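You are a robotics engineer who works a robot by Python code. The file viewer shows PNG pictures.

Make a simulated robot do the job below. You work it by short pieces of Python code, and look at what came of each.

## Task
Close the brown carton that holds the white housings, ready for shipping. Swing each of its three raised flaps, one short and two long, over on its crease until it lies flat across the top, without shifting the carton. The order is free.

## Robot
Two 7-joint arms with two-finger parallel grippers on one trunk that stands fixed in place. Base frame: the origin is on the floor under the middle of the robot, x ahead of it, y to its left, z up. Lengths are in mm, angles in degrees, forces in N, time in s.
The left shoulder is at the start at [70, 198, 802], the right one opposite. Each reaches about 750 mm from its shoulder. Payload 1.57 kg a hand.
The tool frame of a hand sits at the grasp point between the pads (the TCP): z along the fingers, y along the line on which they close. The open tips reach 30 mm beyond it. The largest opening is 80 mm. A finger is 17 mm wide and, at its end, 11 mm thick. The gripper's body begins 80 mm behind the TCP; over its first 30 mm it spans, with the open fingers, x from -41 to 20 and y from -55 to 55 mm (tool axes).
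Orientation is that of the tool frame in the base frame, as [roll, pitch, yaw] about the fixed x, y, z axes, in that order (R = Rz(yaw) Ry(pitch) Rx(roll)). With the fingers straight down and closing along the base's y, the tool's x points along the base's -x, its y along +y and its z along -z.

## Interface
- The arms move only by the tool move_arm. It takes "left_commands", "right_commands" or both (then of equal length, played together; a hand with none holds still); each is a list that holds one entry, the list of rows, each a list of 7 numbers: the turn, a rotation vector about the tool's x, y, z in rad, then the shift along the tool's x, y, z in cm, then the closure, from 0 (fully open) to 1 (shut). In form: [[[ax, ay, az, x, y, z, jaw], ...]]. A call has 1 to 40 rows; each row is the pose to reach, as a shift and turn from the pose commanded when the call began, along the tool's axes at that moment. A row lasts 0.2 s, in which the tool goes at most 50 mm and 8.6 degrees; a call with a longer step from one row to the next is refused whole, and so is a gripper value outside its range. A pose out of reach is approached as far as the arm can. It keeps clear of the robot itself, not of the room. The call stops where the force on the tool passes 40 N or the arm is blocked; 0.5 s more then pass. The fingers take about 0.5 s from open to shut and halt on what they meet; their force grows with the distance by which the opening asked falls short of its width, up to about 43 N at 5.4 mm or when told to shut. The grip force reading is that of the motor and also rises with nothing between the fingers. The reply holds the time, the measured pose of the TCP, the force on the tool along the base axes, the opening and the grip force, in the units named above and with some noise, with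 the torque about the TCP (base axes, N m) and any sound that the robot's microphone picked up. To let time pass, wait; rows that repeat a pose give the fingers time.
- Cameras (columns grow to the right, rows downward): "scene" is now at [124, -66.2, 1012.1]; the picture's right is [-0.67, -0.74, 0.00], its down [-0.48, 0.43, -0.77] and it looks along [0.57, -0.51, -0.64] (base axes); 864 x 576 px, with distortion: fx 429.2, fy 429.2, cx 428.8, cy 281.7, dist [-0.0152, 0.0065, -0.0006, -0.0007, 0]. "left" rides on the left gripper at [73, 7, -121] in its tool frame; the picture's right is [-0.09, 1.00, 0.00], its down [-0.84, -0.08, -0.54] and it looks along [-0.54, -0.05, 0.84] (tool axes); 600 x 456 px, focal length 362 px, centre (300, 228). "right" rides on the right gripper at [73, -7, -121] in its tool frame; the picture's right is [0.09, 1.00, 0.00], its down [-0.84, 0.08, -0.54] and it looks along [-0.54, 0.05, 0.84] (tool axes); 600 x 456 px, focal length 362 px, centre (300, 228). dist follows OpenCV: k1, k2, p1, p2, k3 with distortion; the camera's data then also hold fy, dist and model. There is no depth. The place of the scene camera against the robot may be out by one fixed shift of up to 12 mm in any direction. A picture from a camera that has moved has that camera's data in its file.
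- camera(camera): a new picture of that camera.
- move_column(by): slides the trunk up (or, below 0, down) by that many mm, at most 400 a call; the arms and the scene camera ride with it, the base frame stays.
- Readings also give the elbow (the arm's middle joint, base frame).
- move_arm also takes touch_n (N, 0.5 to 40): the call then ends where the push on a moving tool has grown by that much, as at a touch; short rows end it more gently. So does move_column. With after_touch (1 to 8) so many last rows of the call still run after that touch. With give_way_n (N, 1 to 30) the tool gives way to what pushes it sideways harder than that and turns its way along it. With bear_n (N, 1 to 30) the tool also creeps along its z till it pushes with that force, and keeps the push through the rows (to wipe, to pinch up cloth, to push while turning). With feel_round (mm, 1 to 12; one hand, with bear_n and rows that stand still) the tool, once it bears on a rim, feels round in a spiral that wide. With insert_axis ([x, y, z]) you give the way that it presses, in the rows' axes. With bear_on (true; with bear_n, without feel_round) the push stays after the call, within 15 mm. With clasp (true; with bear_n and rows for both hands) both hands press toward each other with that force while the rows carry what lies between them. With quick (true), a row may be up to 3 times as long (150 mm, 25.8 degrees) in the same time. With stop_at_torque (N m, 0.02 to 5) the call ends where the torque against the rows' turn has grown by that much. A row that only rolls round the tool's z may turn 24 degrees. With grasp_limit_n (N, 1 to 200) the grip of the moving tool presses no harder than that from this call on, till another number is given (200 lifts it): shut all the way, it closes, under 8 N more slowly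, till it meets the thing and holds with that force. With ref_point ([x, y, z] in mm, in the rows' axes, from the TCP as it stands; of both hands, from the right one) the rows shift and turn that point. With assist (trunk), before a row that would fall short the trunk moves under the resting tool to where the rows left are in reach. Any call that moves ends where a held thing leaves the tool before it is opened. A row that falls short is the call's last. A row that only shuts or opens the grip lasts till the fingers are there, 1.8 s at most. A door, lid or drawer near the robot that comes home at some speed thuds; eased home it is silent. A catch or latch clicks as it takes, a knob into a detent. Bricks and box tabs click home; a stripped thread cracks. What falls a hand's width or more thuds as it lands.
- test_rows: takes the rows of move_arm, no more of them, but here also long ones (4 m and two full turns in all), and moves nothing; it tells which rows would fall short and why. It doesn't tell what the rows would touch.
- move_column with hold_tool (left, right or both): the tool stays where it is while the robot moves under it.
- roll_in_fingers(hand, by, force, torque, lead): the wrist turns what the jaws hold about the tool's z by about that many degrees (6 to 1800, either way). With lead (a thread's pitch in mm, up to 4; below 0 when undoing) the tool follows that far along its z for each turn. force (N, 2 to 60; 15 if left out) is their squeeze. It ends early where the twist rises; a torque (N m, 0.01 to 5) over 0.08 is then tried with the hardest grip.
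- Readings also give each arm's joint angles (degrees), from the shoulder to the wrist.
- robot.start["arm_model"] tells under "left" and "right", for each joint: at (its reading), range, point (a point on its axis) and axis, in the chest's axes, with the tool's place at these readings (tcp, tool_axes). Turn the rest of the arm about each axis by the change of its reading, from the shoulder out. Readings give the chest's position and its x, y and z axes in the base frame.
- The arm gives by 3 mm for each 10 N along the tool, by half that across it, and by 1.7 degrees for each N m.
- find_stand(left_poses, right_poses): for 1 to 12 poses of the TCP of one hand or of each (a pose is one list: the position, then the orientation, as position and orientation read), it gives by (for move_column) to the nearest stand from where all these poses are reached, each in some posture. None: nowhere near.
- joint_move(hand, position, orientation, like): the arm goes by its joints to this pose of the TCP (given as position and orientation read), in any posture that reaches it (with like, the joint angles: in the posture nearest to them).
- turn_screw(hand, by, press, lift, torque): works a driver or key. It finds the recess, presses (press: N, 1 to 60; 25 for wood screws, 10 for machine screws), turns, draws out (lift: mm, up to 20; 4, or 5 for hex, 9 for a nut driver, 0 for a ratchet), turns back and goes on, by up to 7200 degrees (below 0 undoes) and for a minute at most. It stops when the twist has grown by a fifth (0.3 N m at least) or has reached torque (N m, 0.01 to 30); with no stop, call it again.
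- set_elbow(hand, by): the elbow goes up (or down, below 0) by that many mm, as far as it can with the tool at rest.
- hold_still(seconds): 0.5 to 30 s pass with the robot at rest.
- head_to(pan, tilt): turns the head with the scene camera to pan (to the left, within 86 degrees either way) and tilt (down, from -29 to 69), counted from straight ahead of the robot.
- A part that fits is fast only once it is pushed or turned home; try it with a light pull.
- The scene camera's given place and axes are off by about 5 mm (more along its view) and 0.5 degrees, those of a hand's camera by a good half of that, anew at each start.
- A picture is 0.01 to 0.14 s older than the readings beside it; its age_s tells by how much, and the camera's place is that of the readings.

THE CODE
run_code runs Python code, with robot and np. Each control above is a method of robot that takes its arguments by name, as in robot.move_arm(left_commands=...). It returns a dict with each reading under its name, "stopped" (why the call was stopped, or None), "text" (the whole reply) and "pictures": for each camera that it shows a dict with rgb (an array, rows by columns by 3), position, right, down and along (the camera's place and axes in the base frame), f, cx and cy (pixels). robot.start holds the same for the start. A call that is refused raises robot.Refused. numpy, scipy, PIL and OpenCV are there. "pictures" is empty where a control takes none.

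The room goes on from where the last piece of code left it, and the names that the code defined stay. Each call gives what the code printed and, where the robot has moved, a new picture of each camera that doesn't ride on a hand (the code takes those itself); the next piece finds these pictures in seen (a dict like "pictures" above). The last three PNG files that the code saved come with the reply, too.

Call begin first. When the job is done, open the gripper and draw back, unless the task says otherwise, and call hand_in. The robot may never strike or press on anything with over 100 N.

Request:
begin()

```text
The code runs in /workdir/runs/start0.
t: 0.0
left_position: [325.9, -60.0, 833.0]
left_orientation: [179.9, -0.1, 180.0]
left_wrist_force: [-0.6, -1.2, -0.3]
left_ft_torque: [-0.02, 0.02, -0.01]
left_opening: 80.0
left_grasp_force: 0.1
left_joint angles: [112.6, 7.2, -62.0, 97.1, 118.8, -115.2, 102.2]
left_elbow: [300.1, 204.5, 910.5]
right_position: [286.7, -442.4, 871.8]
right_orientation: [-179.9, -0.1, 180.0]
right_wrist_force: [0.9, -0.3, 0.1]
right_ft_torque: [0.03, 0.03, 0.05]
right_opening: 79.9
right_grasp_force: 0.0
right_joint angles: [27.7, 125.9, 2.6, 97.4, 129.6, -115.2, 8.3]
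right_elbow: [25.9, -401.7, 945.5]
trunk travel left (down, up): [-375.0, 565.0]
chest position: [1.4, -0.5, 801.6]
chest axes: [[1.0, 0.0, -0.0017], [0.0, 1.0, 0.0015], [0.0017, -0.0015, 1.0]]
head pan, tilt: [-41.8, 39.9]
at 0 s; pictures: scene
```

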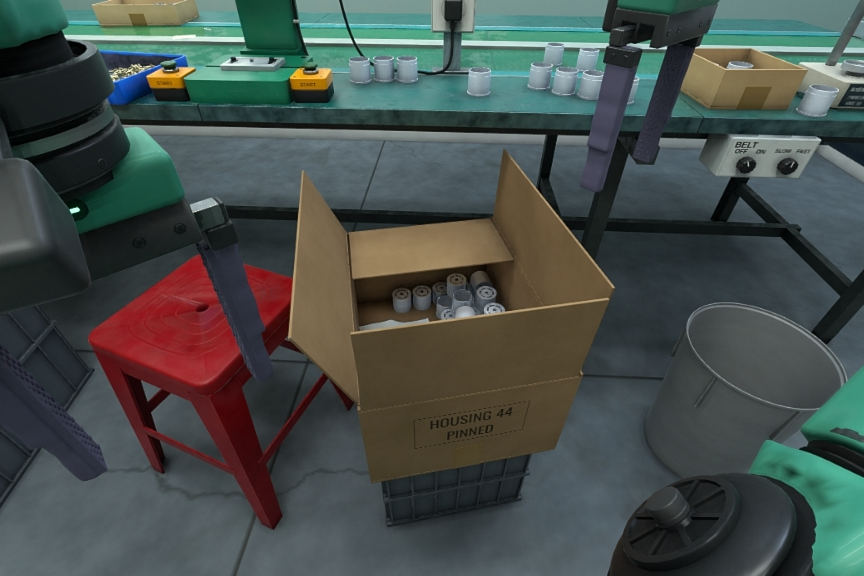

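```python
import json
from PIL import Image
print({k:v for k,v in robot.start.items() if k not in ('pictures','text')})
for k,p in robot.start['pictures'].items():
    print(k,{a:b for a,b in p.items() if a!='rgb'})
for c in ['left','right']:
    r=robot.camera(camera=c)
    p=r['pictures'][c]
    print(c,{a:b for a,b in p.items() if a!='rgb'})
    Image.fromarray(p['rgb']).save(c+'.png')
Image.fromarray(robot.start['pictures']['scene']['rgb']).resize((1728,1152),Image.LANCZOS).save('scene.png')
```

```text
{'stopped': None, 't': 0.0, 'left_position': [325.9, -60.0, 833.0], 'left_orientation': [179.9, -0.1, 180.0], 'left_wrist_force': [-0.6, -1.2, -0.3], 'left_ft_torque': [-0.02, 0.02, -0.01], 'left_opening': 80.0, 'left_grasp_force': 0.1, 'left_joint angles': [112.6, 7.2, -62.0, 97.1, 118.8, -115.2, 102.2], 'left_elbow': [300.1, 204.5, 910.5], 'right_position': [286.7, -442.4, 871.8], 'right_orientation': [-179.9, -0.1, 180.0], 'right_wrist_force': [0.9, -0.3, 0.1], 'right_ft_torque': [0.03, 0.03, 0.05], 'right_opening': 79.9, 'right_grasp_force': 0.0, 'right_joint angles': [27.7, 125.9, 2.6, 97.4, 129.6, -115.2, 8.3], 'right_elbow': [25.9, -401.7, 945.5], 'trunk travel left (down, up)': [-375.0, 565.0], 'chest position': [1.4, -0.5, 801.6], 'chest axes': [[1.0, 0.0, -0.0017], [0.0, 1.0, 0.0015], [0.0017, -0.0015, 1.0]], 'head pan, tilt': [-41.8, 39.9], 'arm_model': {'left': {'at': [112.57, 7.16, -62.04, 97.07, 118.81, -115.16, 102.18], 'range': [[-66.0, 170.0], [-23.0, 147.0], [-147.0, 147.0], [2.0, 144.0], [-164.0, 164.0], [-115.0, 115.0], [-172.0, 172.0]], 'point': [[68.6, 134.7, 0.2], [68.6, 199.6, 0.1], [137.3, 208.9, 28.8], [295.2, 206.5, 108.9], [302.7, 126.3, 159.9], [321.8, -57.3, 242.6], [321.9, -57.4, 187.6]], 'axis': [[0.0, -1.0, 0.0015], [-0.3854, 0.0014,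 0.9227], [-0.9156, -0.1252, -0.3822], [0.3943, -0.4665, -0.7918], [0.1912, 0.8844, -0.4258], [-0.9776, 0.2103, -0.0022], [-0.002, 0.0011, 1.0]], 'slides': [False, False, False, False, False, False, False], 'tcp': [322.2, -57.5, 32.6], 'tool_axes': [[-1.0, -0.0007, -0.002], [-0.0007, 1.0, -0.0011], [0.002, -0.0011, -1.0]]}, 'right': {'at': [27.74, 125.88, 2.56, 97.37, 129.63, -115.22, 8.32], 'range': [[-66.0, 170.0], [-23.0, 147.0], [-147.0, 147.0], [2.0, 144.0], [-164.0, 164.0], [-115.0, 115.0], [-172.0, 172.0]], 'point': [[68.6, -132.3, 0.6], [68.6, -197.2, 0.7], [48.1, -257.8, 39.7], [24.4, -398.7, 144.3], [101.5, -409.0, 199.5], [283.2, -440.5, 282.6], [283.3, -440.7, 227.6]], 'axis': [[0.0, -1.0, 0.0015], [-0.8843, -0.0007, -0.4669], [-0.2736, -0.8095, 0.5195], [-0.4174, 0.5865, 0.6941], [0.8945, 0.1305, 0.4276], [0.1428, -0.9897, 0.0033], [0.0022, -0.003, -1.0]], 'slides': [False, False, False, False, False, False, False], 'tcp': [283.7, -441.1, 72.6], 'tool_axes': [[-1.0, 0.002, -0.0022], [0.002, 1.0, -0.003], [0.0022, -0.003, -1.0]]}}}
scene {'position': array([ 124. ,  -66.2, 1012.1]), 'right': array([-0.667, -0.745,  0.   ]), 'down': array([-0.4789,  0.4288, -0.766 ]), 'along': array([ 0.5707, -0.511 , -0.6428]), 'f': 429.2, 'cx': 428.8, 'cy': 281.7, 'fy': 429.2, 'dist': array([-0.0152,  0.0065, -0.0006, -0.0007,  0.    ]), 'model': 'radial', 'age_s': 0.042}
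right {'position': array([ 213.7, -450.1,  993. ]), 'right': array([-0.0893,  0.996 , -0.0016]), 'down': array([0.8369, 0.0759, 0.542 ]), 'along': array([ 0.54  ,  0.0471, -0.8404]), 'f': 361.9, 'cx': 300.0, 'cy': 228.0, 'age_s': 0.023}
left {'position': array([253. , -53.7, 954.1]), 'right': array([0.0919, 0.9958, 0.0024]), 'down': array([ 0.8384, -0.0787,  0.5393]), 'along': array([ 0.5371, -0.0475, -0.8421]), 'f': 361.9, 'cx': 300.0, 'cy': 228.0, 'age_s': 0.047}
left {'position': array([253. , -53.7, 954.1]), 'right': array([0.0919, 0.9958, 0.0024]), 'down': array([ 0.8384, -0.0787,  0.5393]), 'along': array([ 0.5371, -0.0475, -0.8421]), 'f': 361.9, 'cx': 300.0, 'cy': 228.0, 'age_s': 0.047}
right {'position': array([ 213.7, -450.1,  993. ]), 'right': array([-0.0893,  0.996 , -0.0016]), 'down': array([0.8369, 0.0759, 0.542 ]), 'along': array([ 0.54  ,  0.0471, -0.8404]), 'f': 361.9, 'cx': 300.0, 'cy': 228.0, 'age_s': 0.023}
at 0 s; pictures: left.png, right.png, scene.png
```

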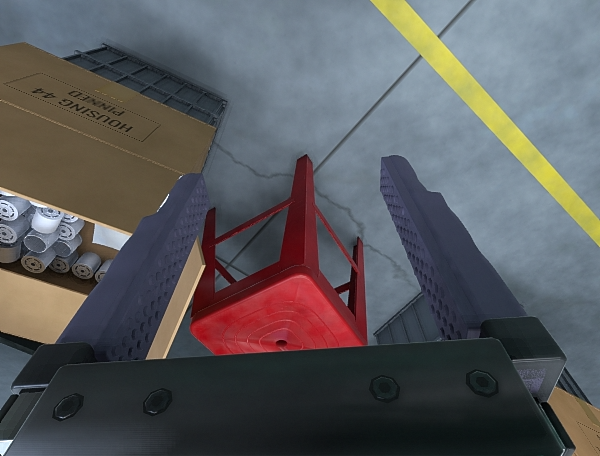

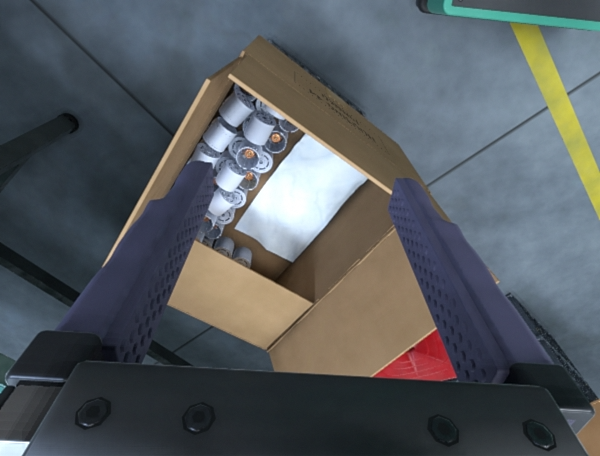

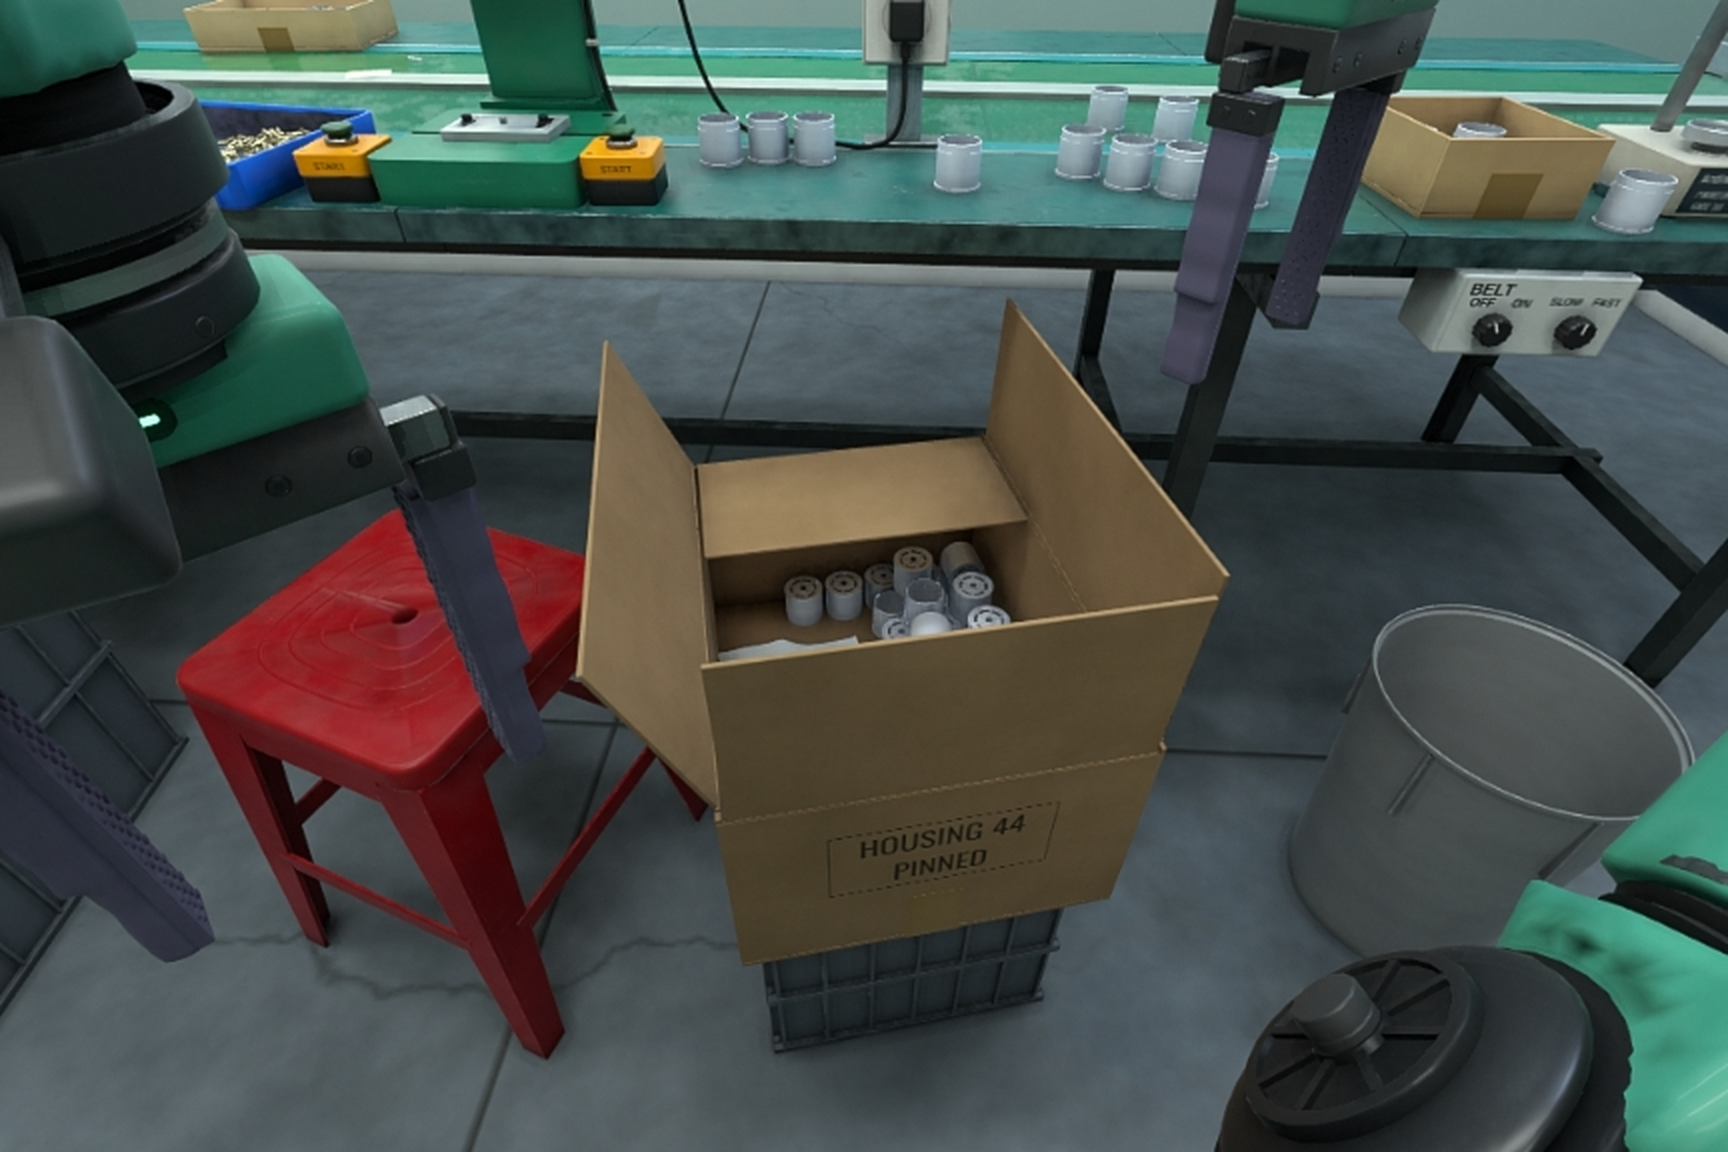

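```python
import cv2
from scipy.spatial.transform import Rotation as Rot
P0={'scene':robot.start['pictures']['scene']}
for c in ['left','right']:
    P0[c]=robot.camera(camera=c)['pictures'][c]
def ray(p,u,v):
    fy=p.get('fy',p['f'])
    K=np.array([[p['f'],0,p['cx']],[0,fy,p['cy']],[0,0,1.]])
    d=np.array(p.get('dist',np.zeros(5)),float)
    x,y=cv2.undistortPoints(np.array([[[u,v]]],float),K,d)[0,0]
    r=np.array(p['along'])+x*np.array(p['right'])+y*np.array(p['down'])
    return np.array(p['position'],float),r/np.linalg.norm(r)
def proj(p,X):
    X=np.atleast_2d(np.array(X,float))-p['position']
    C=np.stack([X@p['right'],X@p['down'],X@p['along']],1)
    fy=p.get('fy',p['f'])
    K=np.array([[p['f'],0,p['cx']],[0,fy,p['cy']],[0,0,1.]])
    d=np.array(p.get('dist',np.zeros(5)),float)
    return cv2.projectPoints(C,np.zeros(3),np.zeros(3),K,d)[0][:,0]
def tri(*obs):
    A=np.zeros((3,3));b=np.zeros(3);rs=[]
    for p,u,v in obs:
        o,r=ray(p,u,v);M=np.eye(3)-np.outer(r,r);A+=M;b+=M@o;rs.append((o,M))
    X=np.linalg.solve(A,b)
    return X.round(1),[round(float(np.linalg.norm(M@(X-o))),1) for o,M in rs]
def onz(p,u,v,z):
    o,r=ray(p,u,v);return (o+r*(z-o[2])/r[2]).round(1)
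def crop(p,box,s,name):
    im=Image.fromarray(p['rgb']).crop(box);im=im.resize((im.width*s,im.height*s),Image.LANCZOS);im.save(name)
crop(P0['right'],(0,0,600,456),3,'right.png')
crop(P0['left'],(0,0,300,400),4,'left.png')
```

```text
at 0 s; pictures: right.png, left.png
```

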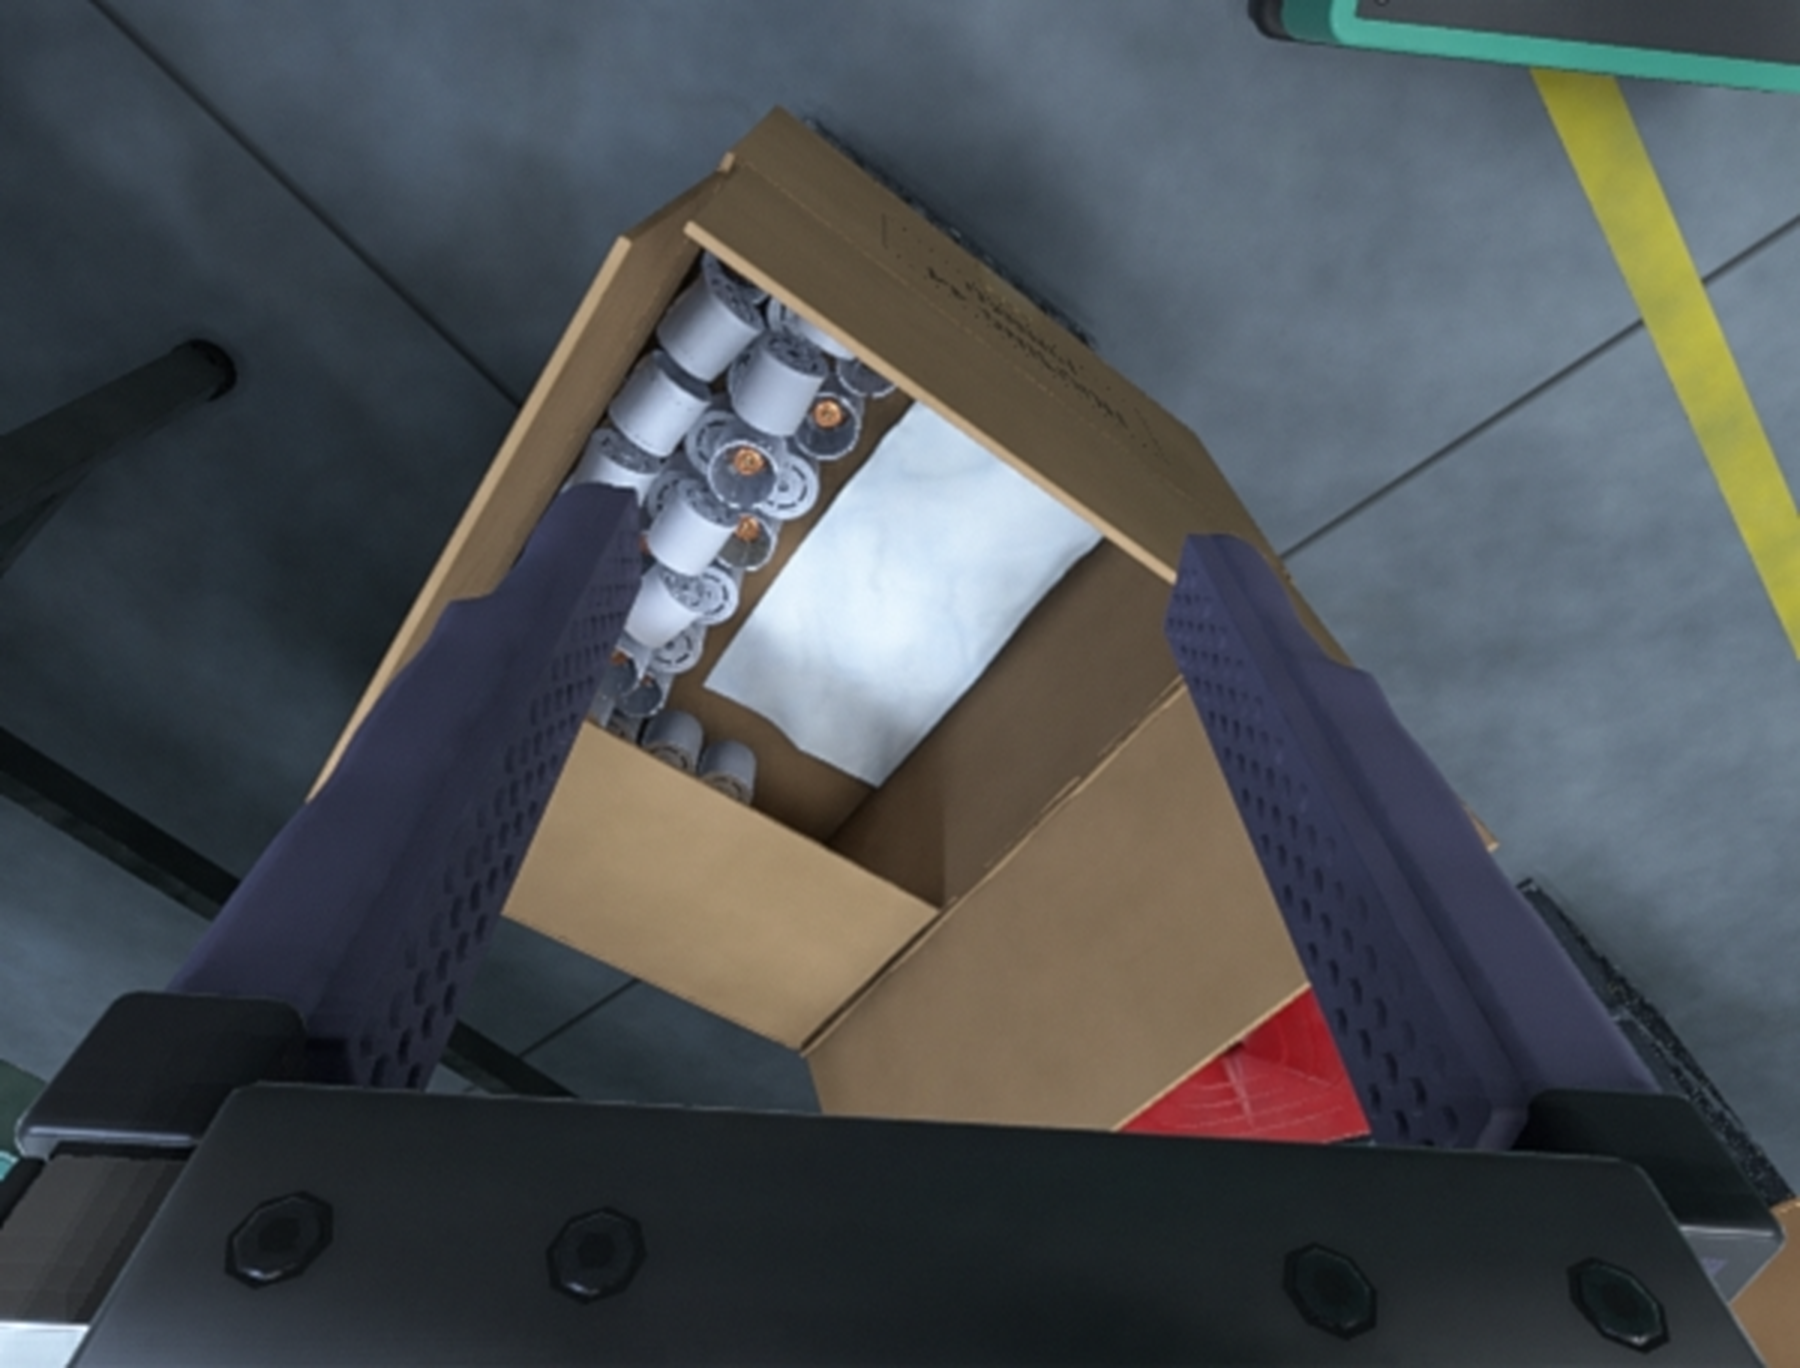

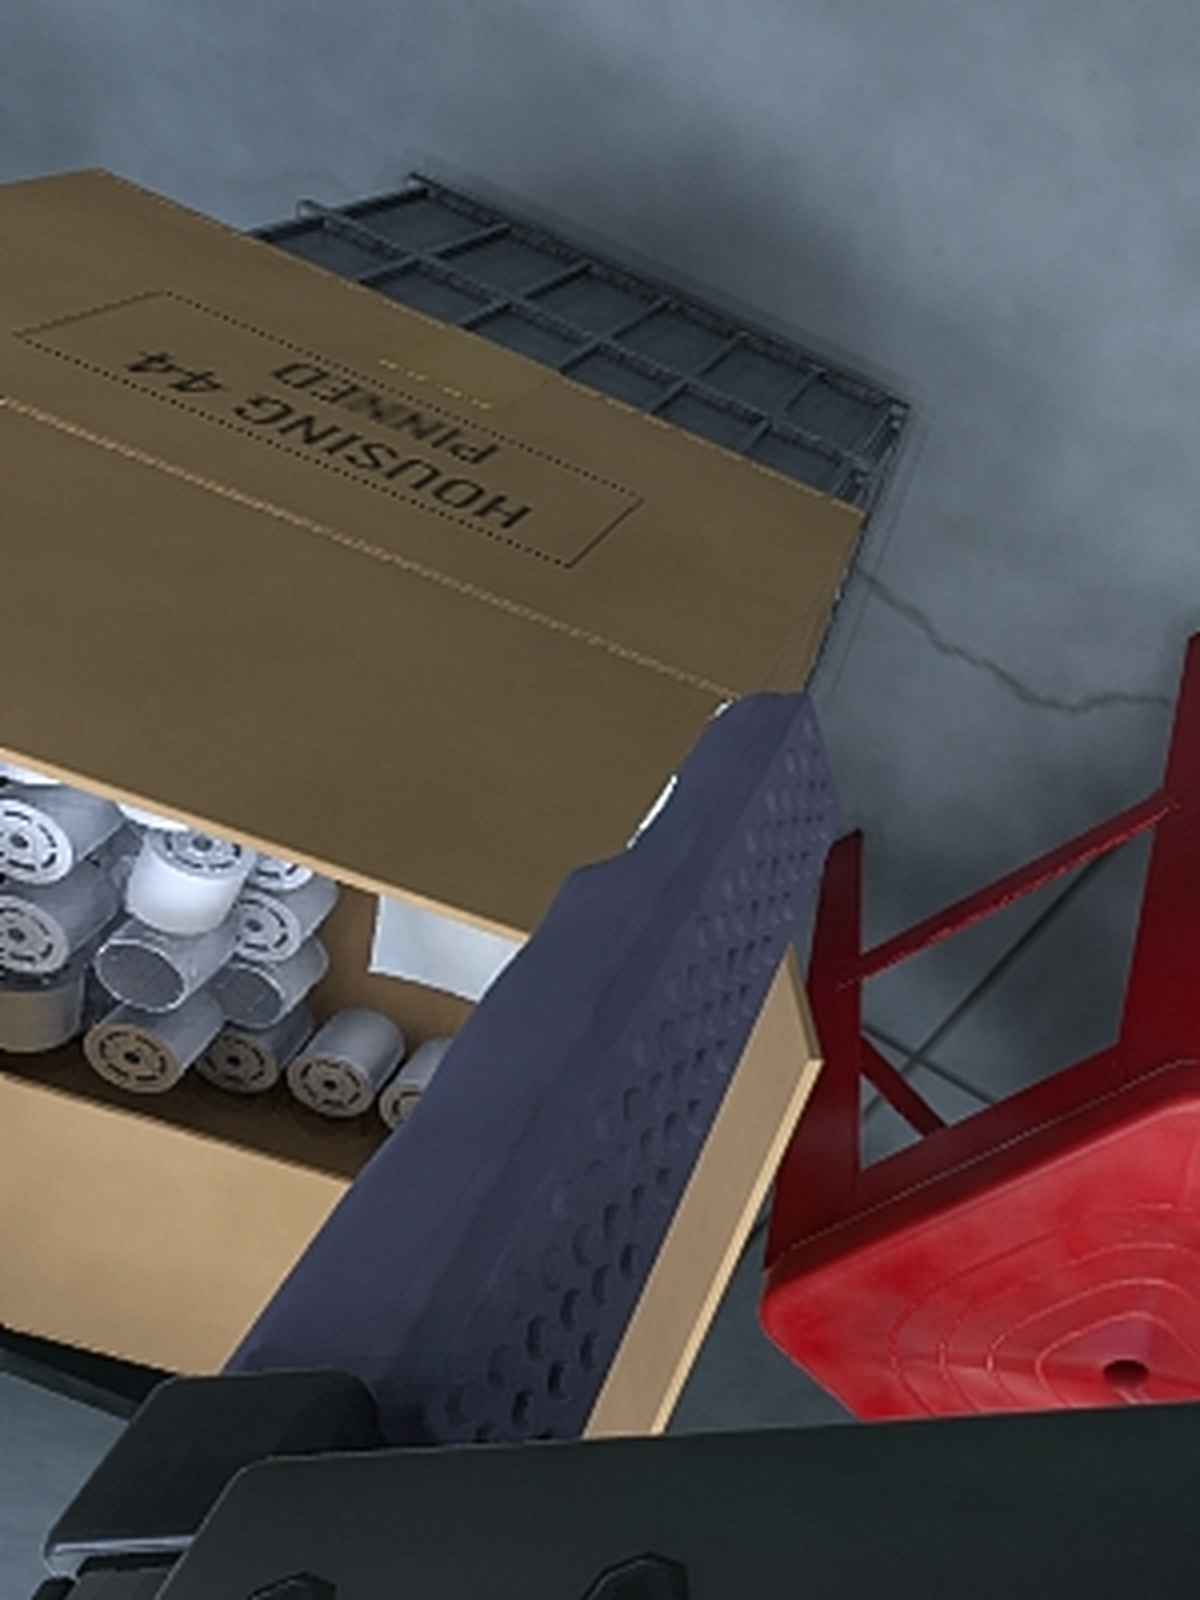

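```python
S=lambda u,v:(P0['scene'],u/2-.25,v/2-.25)
Rr=lambda u,v:(P0['right'],u/3-.33,v/3-.33)
L=lambda u,v:(P0['left'],u/4-.38,v/4-.38)
pts={
'short top R':tri(S(1217,597),Rr(688,227)),
'Rlong top near':tri(S(1228,574),Rr(622,239)),
'crease near R':tri(S(1164,747),Rr(732,157)),
'bottom near R':tri(S(1110,897),Rr(778,105),L(100,168)),
'bottom near L':tri(S(745,964),L(864,514),Rr(1195,432)),
'crease near L':tri(S(718,820),Rr(1290,575)),
'far free L':tri(S(706,558),Rr(940,910)),
'crease far L':tri(S(695,466),Rr(803,1052)),
'Llong top near':tri(S(580,677),Rr(1497,848),L(820,1060)),
}
for k,v in pts.items():print(k,v)
```

```text
short top R (array([ 277.3, -509.9,  642.3]), [3.5, 3.5])
Rlong top near (array([ 281.7, -528.5,  648.1]), [3.2, 3.2])
crease near R (array([ 278.8, -518.1,  479.9]), [3.3, 3.3])
bottom near R (array([ 276. , -518.4,  265.2]), [5.2, 4.1, 4.3])
bottom near L (array([ 449.3, -227.3,  271.1]), [5.1, 4.1, 3.6])
crease near L (array([ 452.7, -224.9,  482. ]), [2.2, 2.2])
far free L (array([ 701.3, -382.4,  486.6]), [4.6, 4.6])
crease far L (array([ 842.7, -463.6,  488.4]), [5.7, 5.7])
Llong top near (array([ 489. , -175.5,  644.3]), [6.0, 5.9, 3.3])
at 0 s; pictures: none, as the robot has not moved
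```

```python
print('bench leg foot',onz(P0['right'],205/3,365/3,0))
for z in (700,750,780):
    print(z,[onz(P0['scene'],u/2,v/2,z) for u,v in [(240,210),(800,220),(1400,235),(1720,240)]])
r=robot.head_to(pan=10,tilt=45)
p=robot.camera(camera='scene')['pictures']['scene'];Image.fromarray(p['rgb']).save('a.png')
r=robot.head_to(pan=-75,tilt=40)
p=robot.camera(camera='scene')['pictures']['scene'];Image.fromarray(p['rgb']).save('b.png');Pb=p
r=robot.head_to(pan=-42,tilt=45)
print(r['text'])
```

```text
bench leg foot [  563.  -1059.4     0. ]
700 [array([1322.3, -209.4,  700. ]), array([ 874.1, -654.2,  700. ]), array([  420.3, -1097.9,   700. ]), array([  190.7, -1334.9,   700. ])]
750 [array([1130.3, -186.5,  750. ]), array([ 754., -560.,  750.]), array([ 372.8, -932.6,  750. ]), array([  180. , -1131.6,   750. ])]
780 [array([1015.2, -172.7,  780. ]), array([ 681.8, -503.5,  780. ]), array([ 344.4, -833.4,  780. ]), array([  173.6, -1009.7,   780. ])]
t: 5.0
left_position: [326.0, -60.2, 833.3]
left_orientation: [179.8, -0.1, 180.0]
left_wrist_force: [-0.2, -0.4, 0.4]
left_ft_torque: [-0.01, 0.01, -0.01]
left_opening: 80.0
left_grasp_force: 0.0
left_joint angles: [112.6, 7.0, -62.0, 96.8, 118.8, -115.3, 102.1]
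left_elbow: [300.1, 204.5, 910.5]
right_position: [286.9, -442.7, 871.8]
right_orientation: [180.0, -0.1, 180.0]
right_wrist_force: [-0.5, -0.4, 1.2]
right_ft_torque: [-0.01, 0.0, -0.04]
right_opening: 79.9
right_grasp_force: 0.0
right_joint angles: [27.6, 125.9, 2.6, 97.2, 129.6, -115.3, 8.3]
right_elbow: [25.9, -401.7, 945.5]
trunk travel left (down, up): [-375.0, 565.0]
chest position: [1.4, -0.5, 801.6]
chest axes: [[1.0, 0.0, -0.0017], [0.0, 1.0, 0.0015], [0.0017, -0.0015, 1.0]]
head pan, tilt: [-42.0, 45.0]
at 5 s; pictures: scene, a.png, b.png
```

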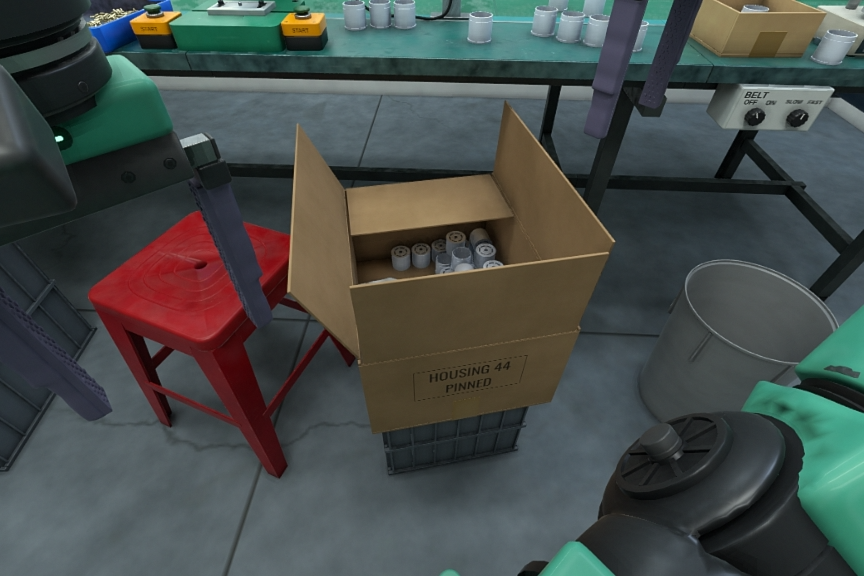

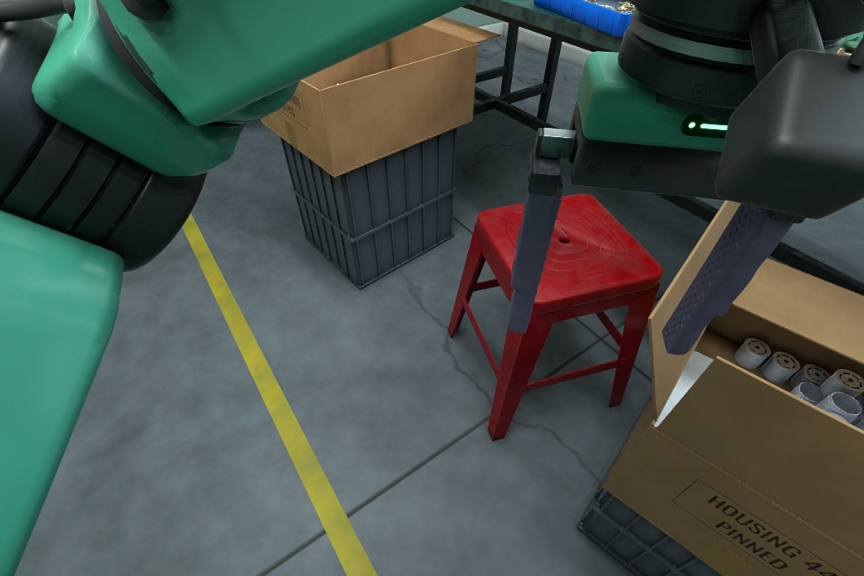

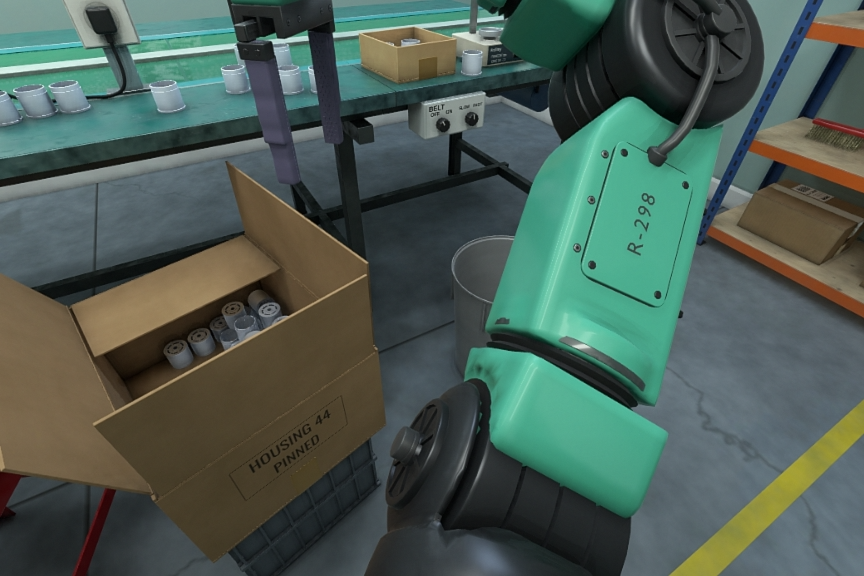

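```python
from scipy.spatial.transform import Slerp
def Rof(o): return Rot.from_euler('xyz',o,degrees=True)
cmd={h:(np.array(r[h+'_position'],float),Rof(r[h+'_orientation'])) for h in ('left','right')}
last=r
def sync(r,hands=('left','right')):
    for h in hands: cmd[h]=(np.array(r[h+'_position'],float),Rof(r[h+'_orientation']))
def rows_for(h,poses,jaw):
    p0,R0=cmd[h]
    return [list((R0.inv()*R).as_rotvec())+list(R0.inv().apply(np.array(p)-p0)/10)+[jaw] for p,R in poses]
def line(a,b,step=30,astep=6):
    n=int(max(1,np.ceil(np.linalg.norm(np.array(b[0])-a[0])/step),np.ceil(np.degrees((a[1].inv()*b[1]).magnitude())/astep)))
    sl=Slerp([0,1],Rot.concatenate([a[1],b[1]]))
    return [(a[0]+(np.array(b[0])-a[0])*t,sl(t)) for t in np.arange(1,n+1)/n]
def brief(r,h):
    print('t',r['t'],'stopped',r['stopped'],h,r[h+'_position'],r[h+'_orientation'],'F',r[h+'_wrist_force'],'open',r[h+'_opening'],'q',r[h+'_joint angles'],'elb',r[h+'_elbow'],'chest z',r['chest position'][2])
    ex=[l for l in r['text'].split('\n') if not l.startswith(('t:','left_','right_','trunk travel','chest ','head pan'))]
    if ex: print('  ',ex)
def play(h,poses,jaw,quiet=False,**kw):
    global last
    r=robot.move_arm(**{h+'_commands':[rows_for(h,poses,jaw)]},**kw);last=r
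    e=np.linalg.norm(np.array(r[h+'_position'])-poses[-1][0])
    if r['stopped'] or e>8: sync(r,(h,))
    else: cmd[h]=(np.array(poses[-1][0],float),poses[-1][1])
    if not quiet: brief(r,h); print('   err',round(e,1))
    return r
def go(h,p,R,jaw,step=30,astep=6,**kw):
    return play(h,line(cmd[h],(np.array(p,float),R),step,astep),jaw,**kw)
def test(h,poses,jaw=1):
    t=robot.test_rows(**{h+'_commands':[rows_for(h,poses,jaw)]});print(t['text']);return t
def shot(c,name=None,s=2):
    p=robot.camera(camera=c)['pictures'][c]
    if name: im=Image.fromarray(p['rgb']);im.resize((im.width*s,im.height*s),Image.LANCZOS).save(name)
    return p
O=np.array([366,-371.5,483.]);ang=np.radians(-31)
U=np.array([np.cos(ang),np.sin(ang),0]);V=np.array([-np.sin(ang),np.cos(ang),0]);Z=np.array([0,0,1.])
def W(u,v,z): return O+u*U+v*V+z*Z
def C(X): X=np.array(X,float)-O; return np.array([X@U,X@V,X@Z]).round(1)
def Rtool(z,xhint):
    z=np.array(z,float);z/=np.linalg.norm(z);x=np.array(xhint,float);x=x-z*(x@z);x/=np.linalg.norm(x)
    return Rot.from_matrix(np.stack([x,np.cross(z,x),z],1))
Rd=Rtool(-Z,-U)
tl=(np.array([380,120,850.]),Rtool([0.1,-0.25,-1],[-0.3,1,0]))
test('left',line(cmd['left'],tl),0)
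test('right',line(cmd['right'],(W(-30,0,370),Rd)),0)
```

```text
every row is in reach
every row is in reach
at 5 s; pictures: scene
```

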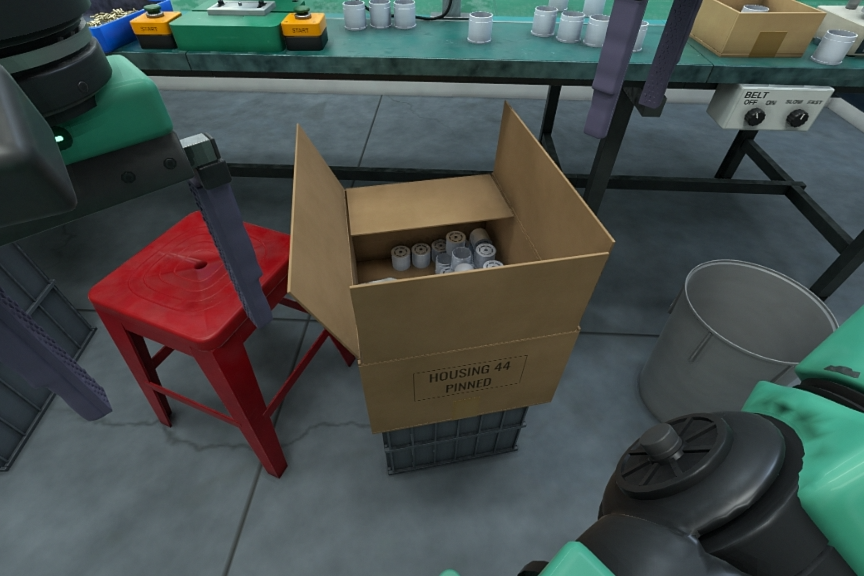

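```python
go('left',tl[0],tl[1],0)
go('right',W(-30,0,370),Rd,0)
P1={c:shot(c,c+'.png',3 if c!='scene' else 2) for c in ('left','right','scene')}
```

```text
t 8.6 stopped None left [378.9, 121.2, 848.7] [178.6, 15.2, 106.3] F [0.3, -1.0, 0.4] open 80.0 q [112.6, 51.5, -62.1, 113.6, 123.9, -107.6, 2.4] elb [226.4, 379.3, 880.8] chest z 800.7
   ["left joints allow a turn about the tool's z of: [170.0, -180.0]"]
   err 2.1
t 11.0 stopped None right [338.9, -356.7, 852.9] [180.0, -0.3, 148.9] F [0.4, -0.3, 0.6] open 79.9 q [13.6, 134.7, 12.4, 103.1, 140.4, -102.3, 49.4] elb [53.4, -370.4, 984.4] chest z 801.2
   ["right joints allow a turn about the tool's z of: [130.0, -230.0]"]
   err 1.5
at 11 s; pictures: scene, left.png, right.png, scene.png
```

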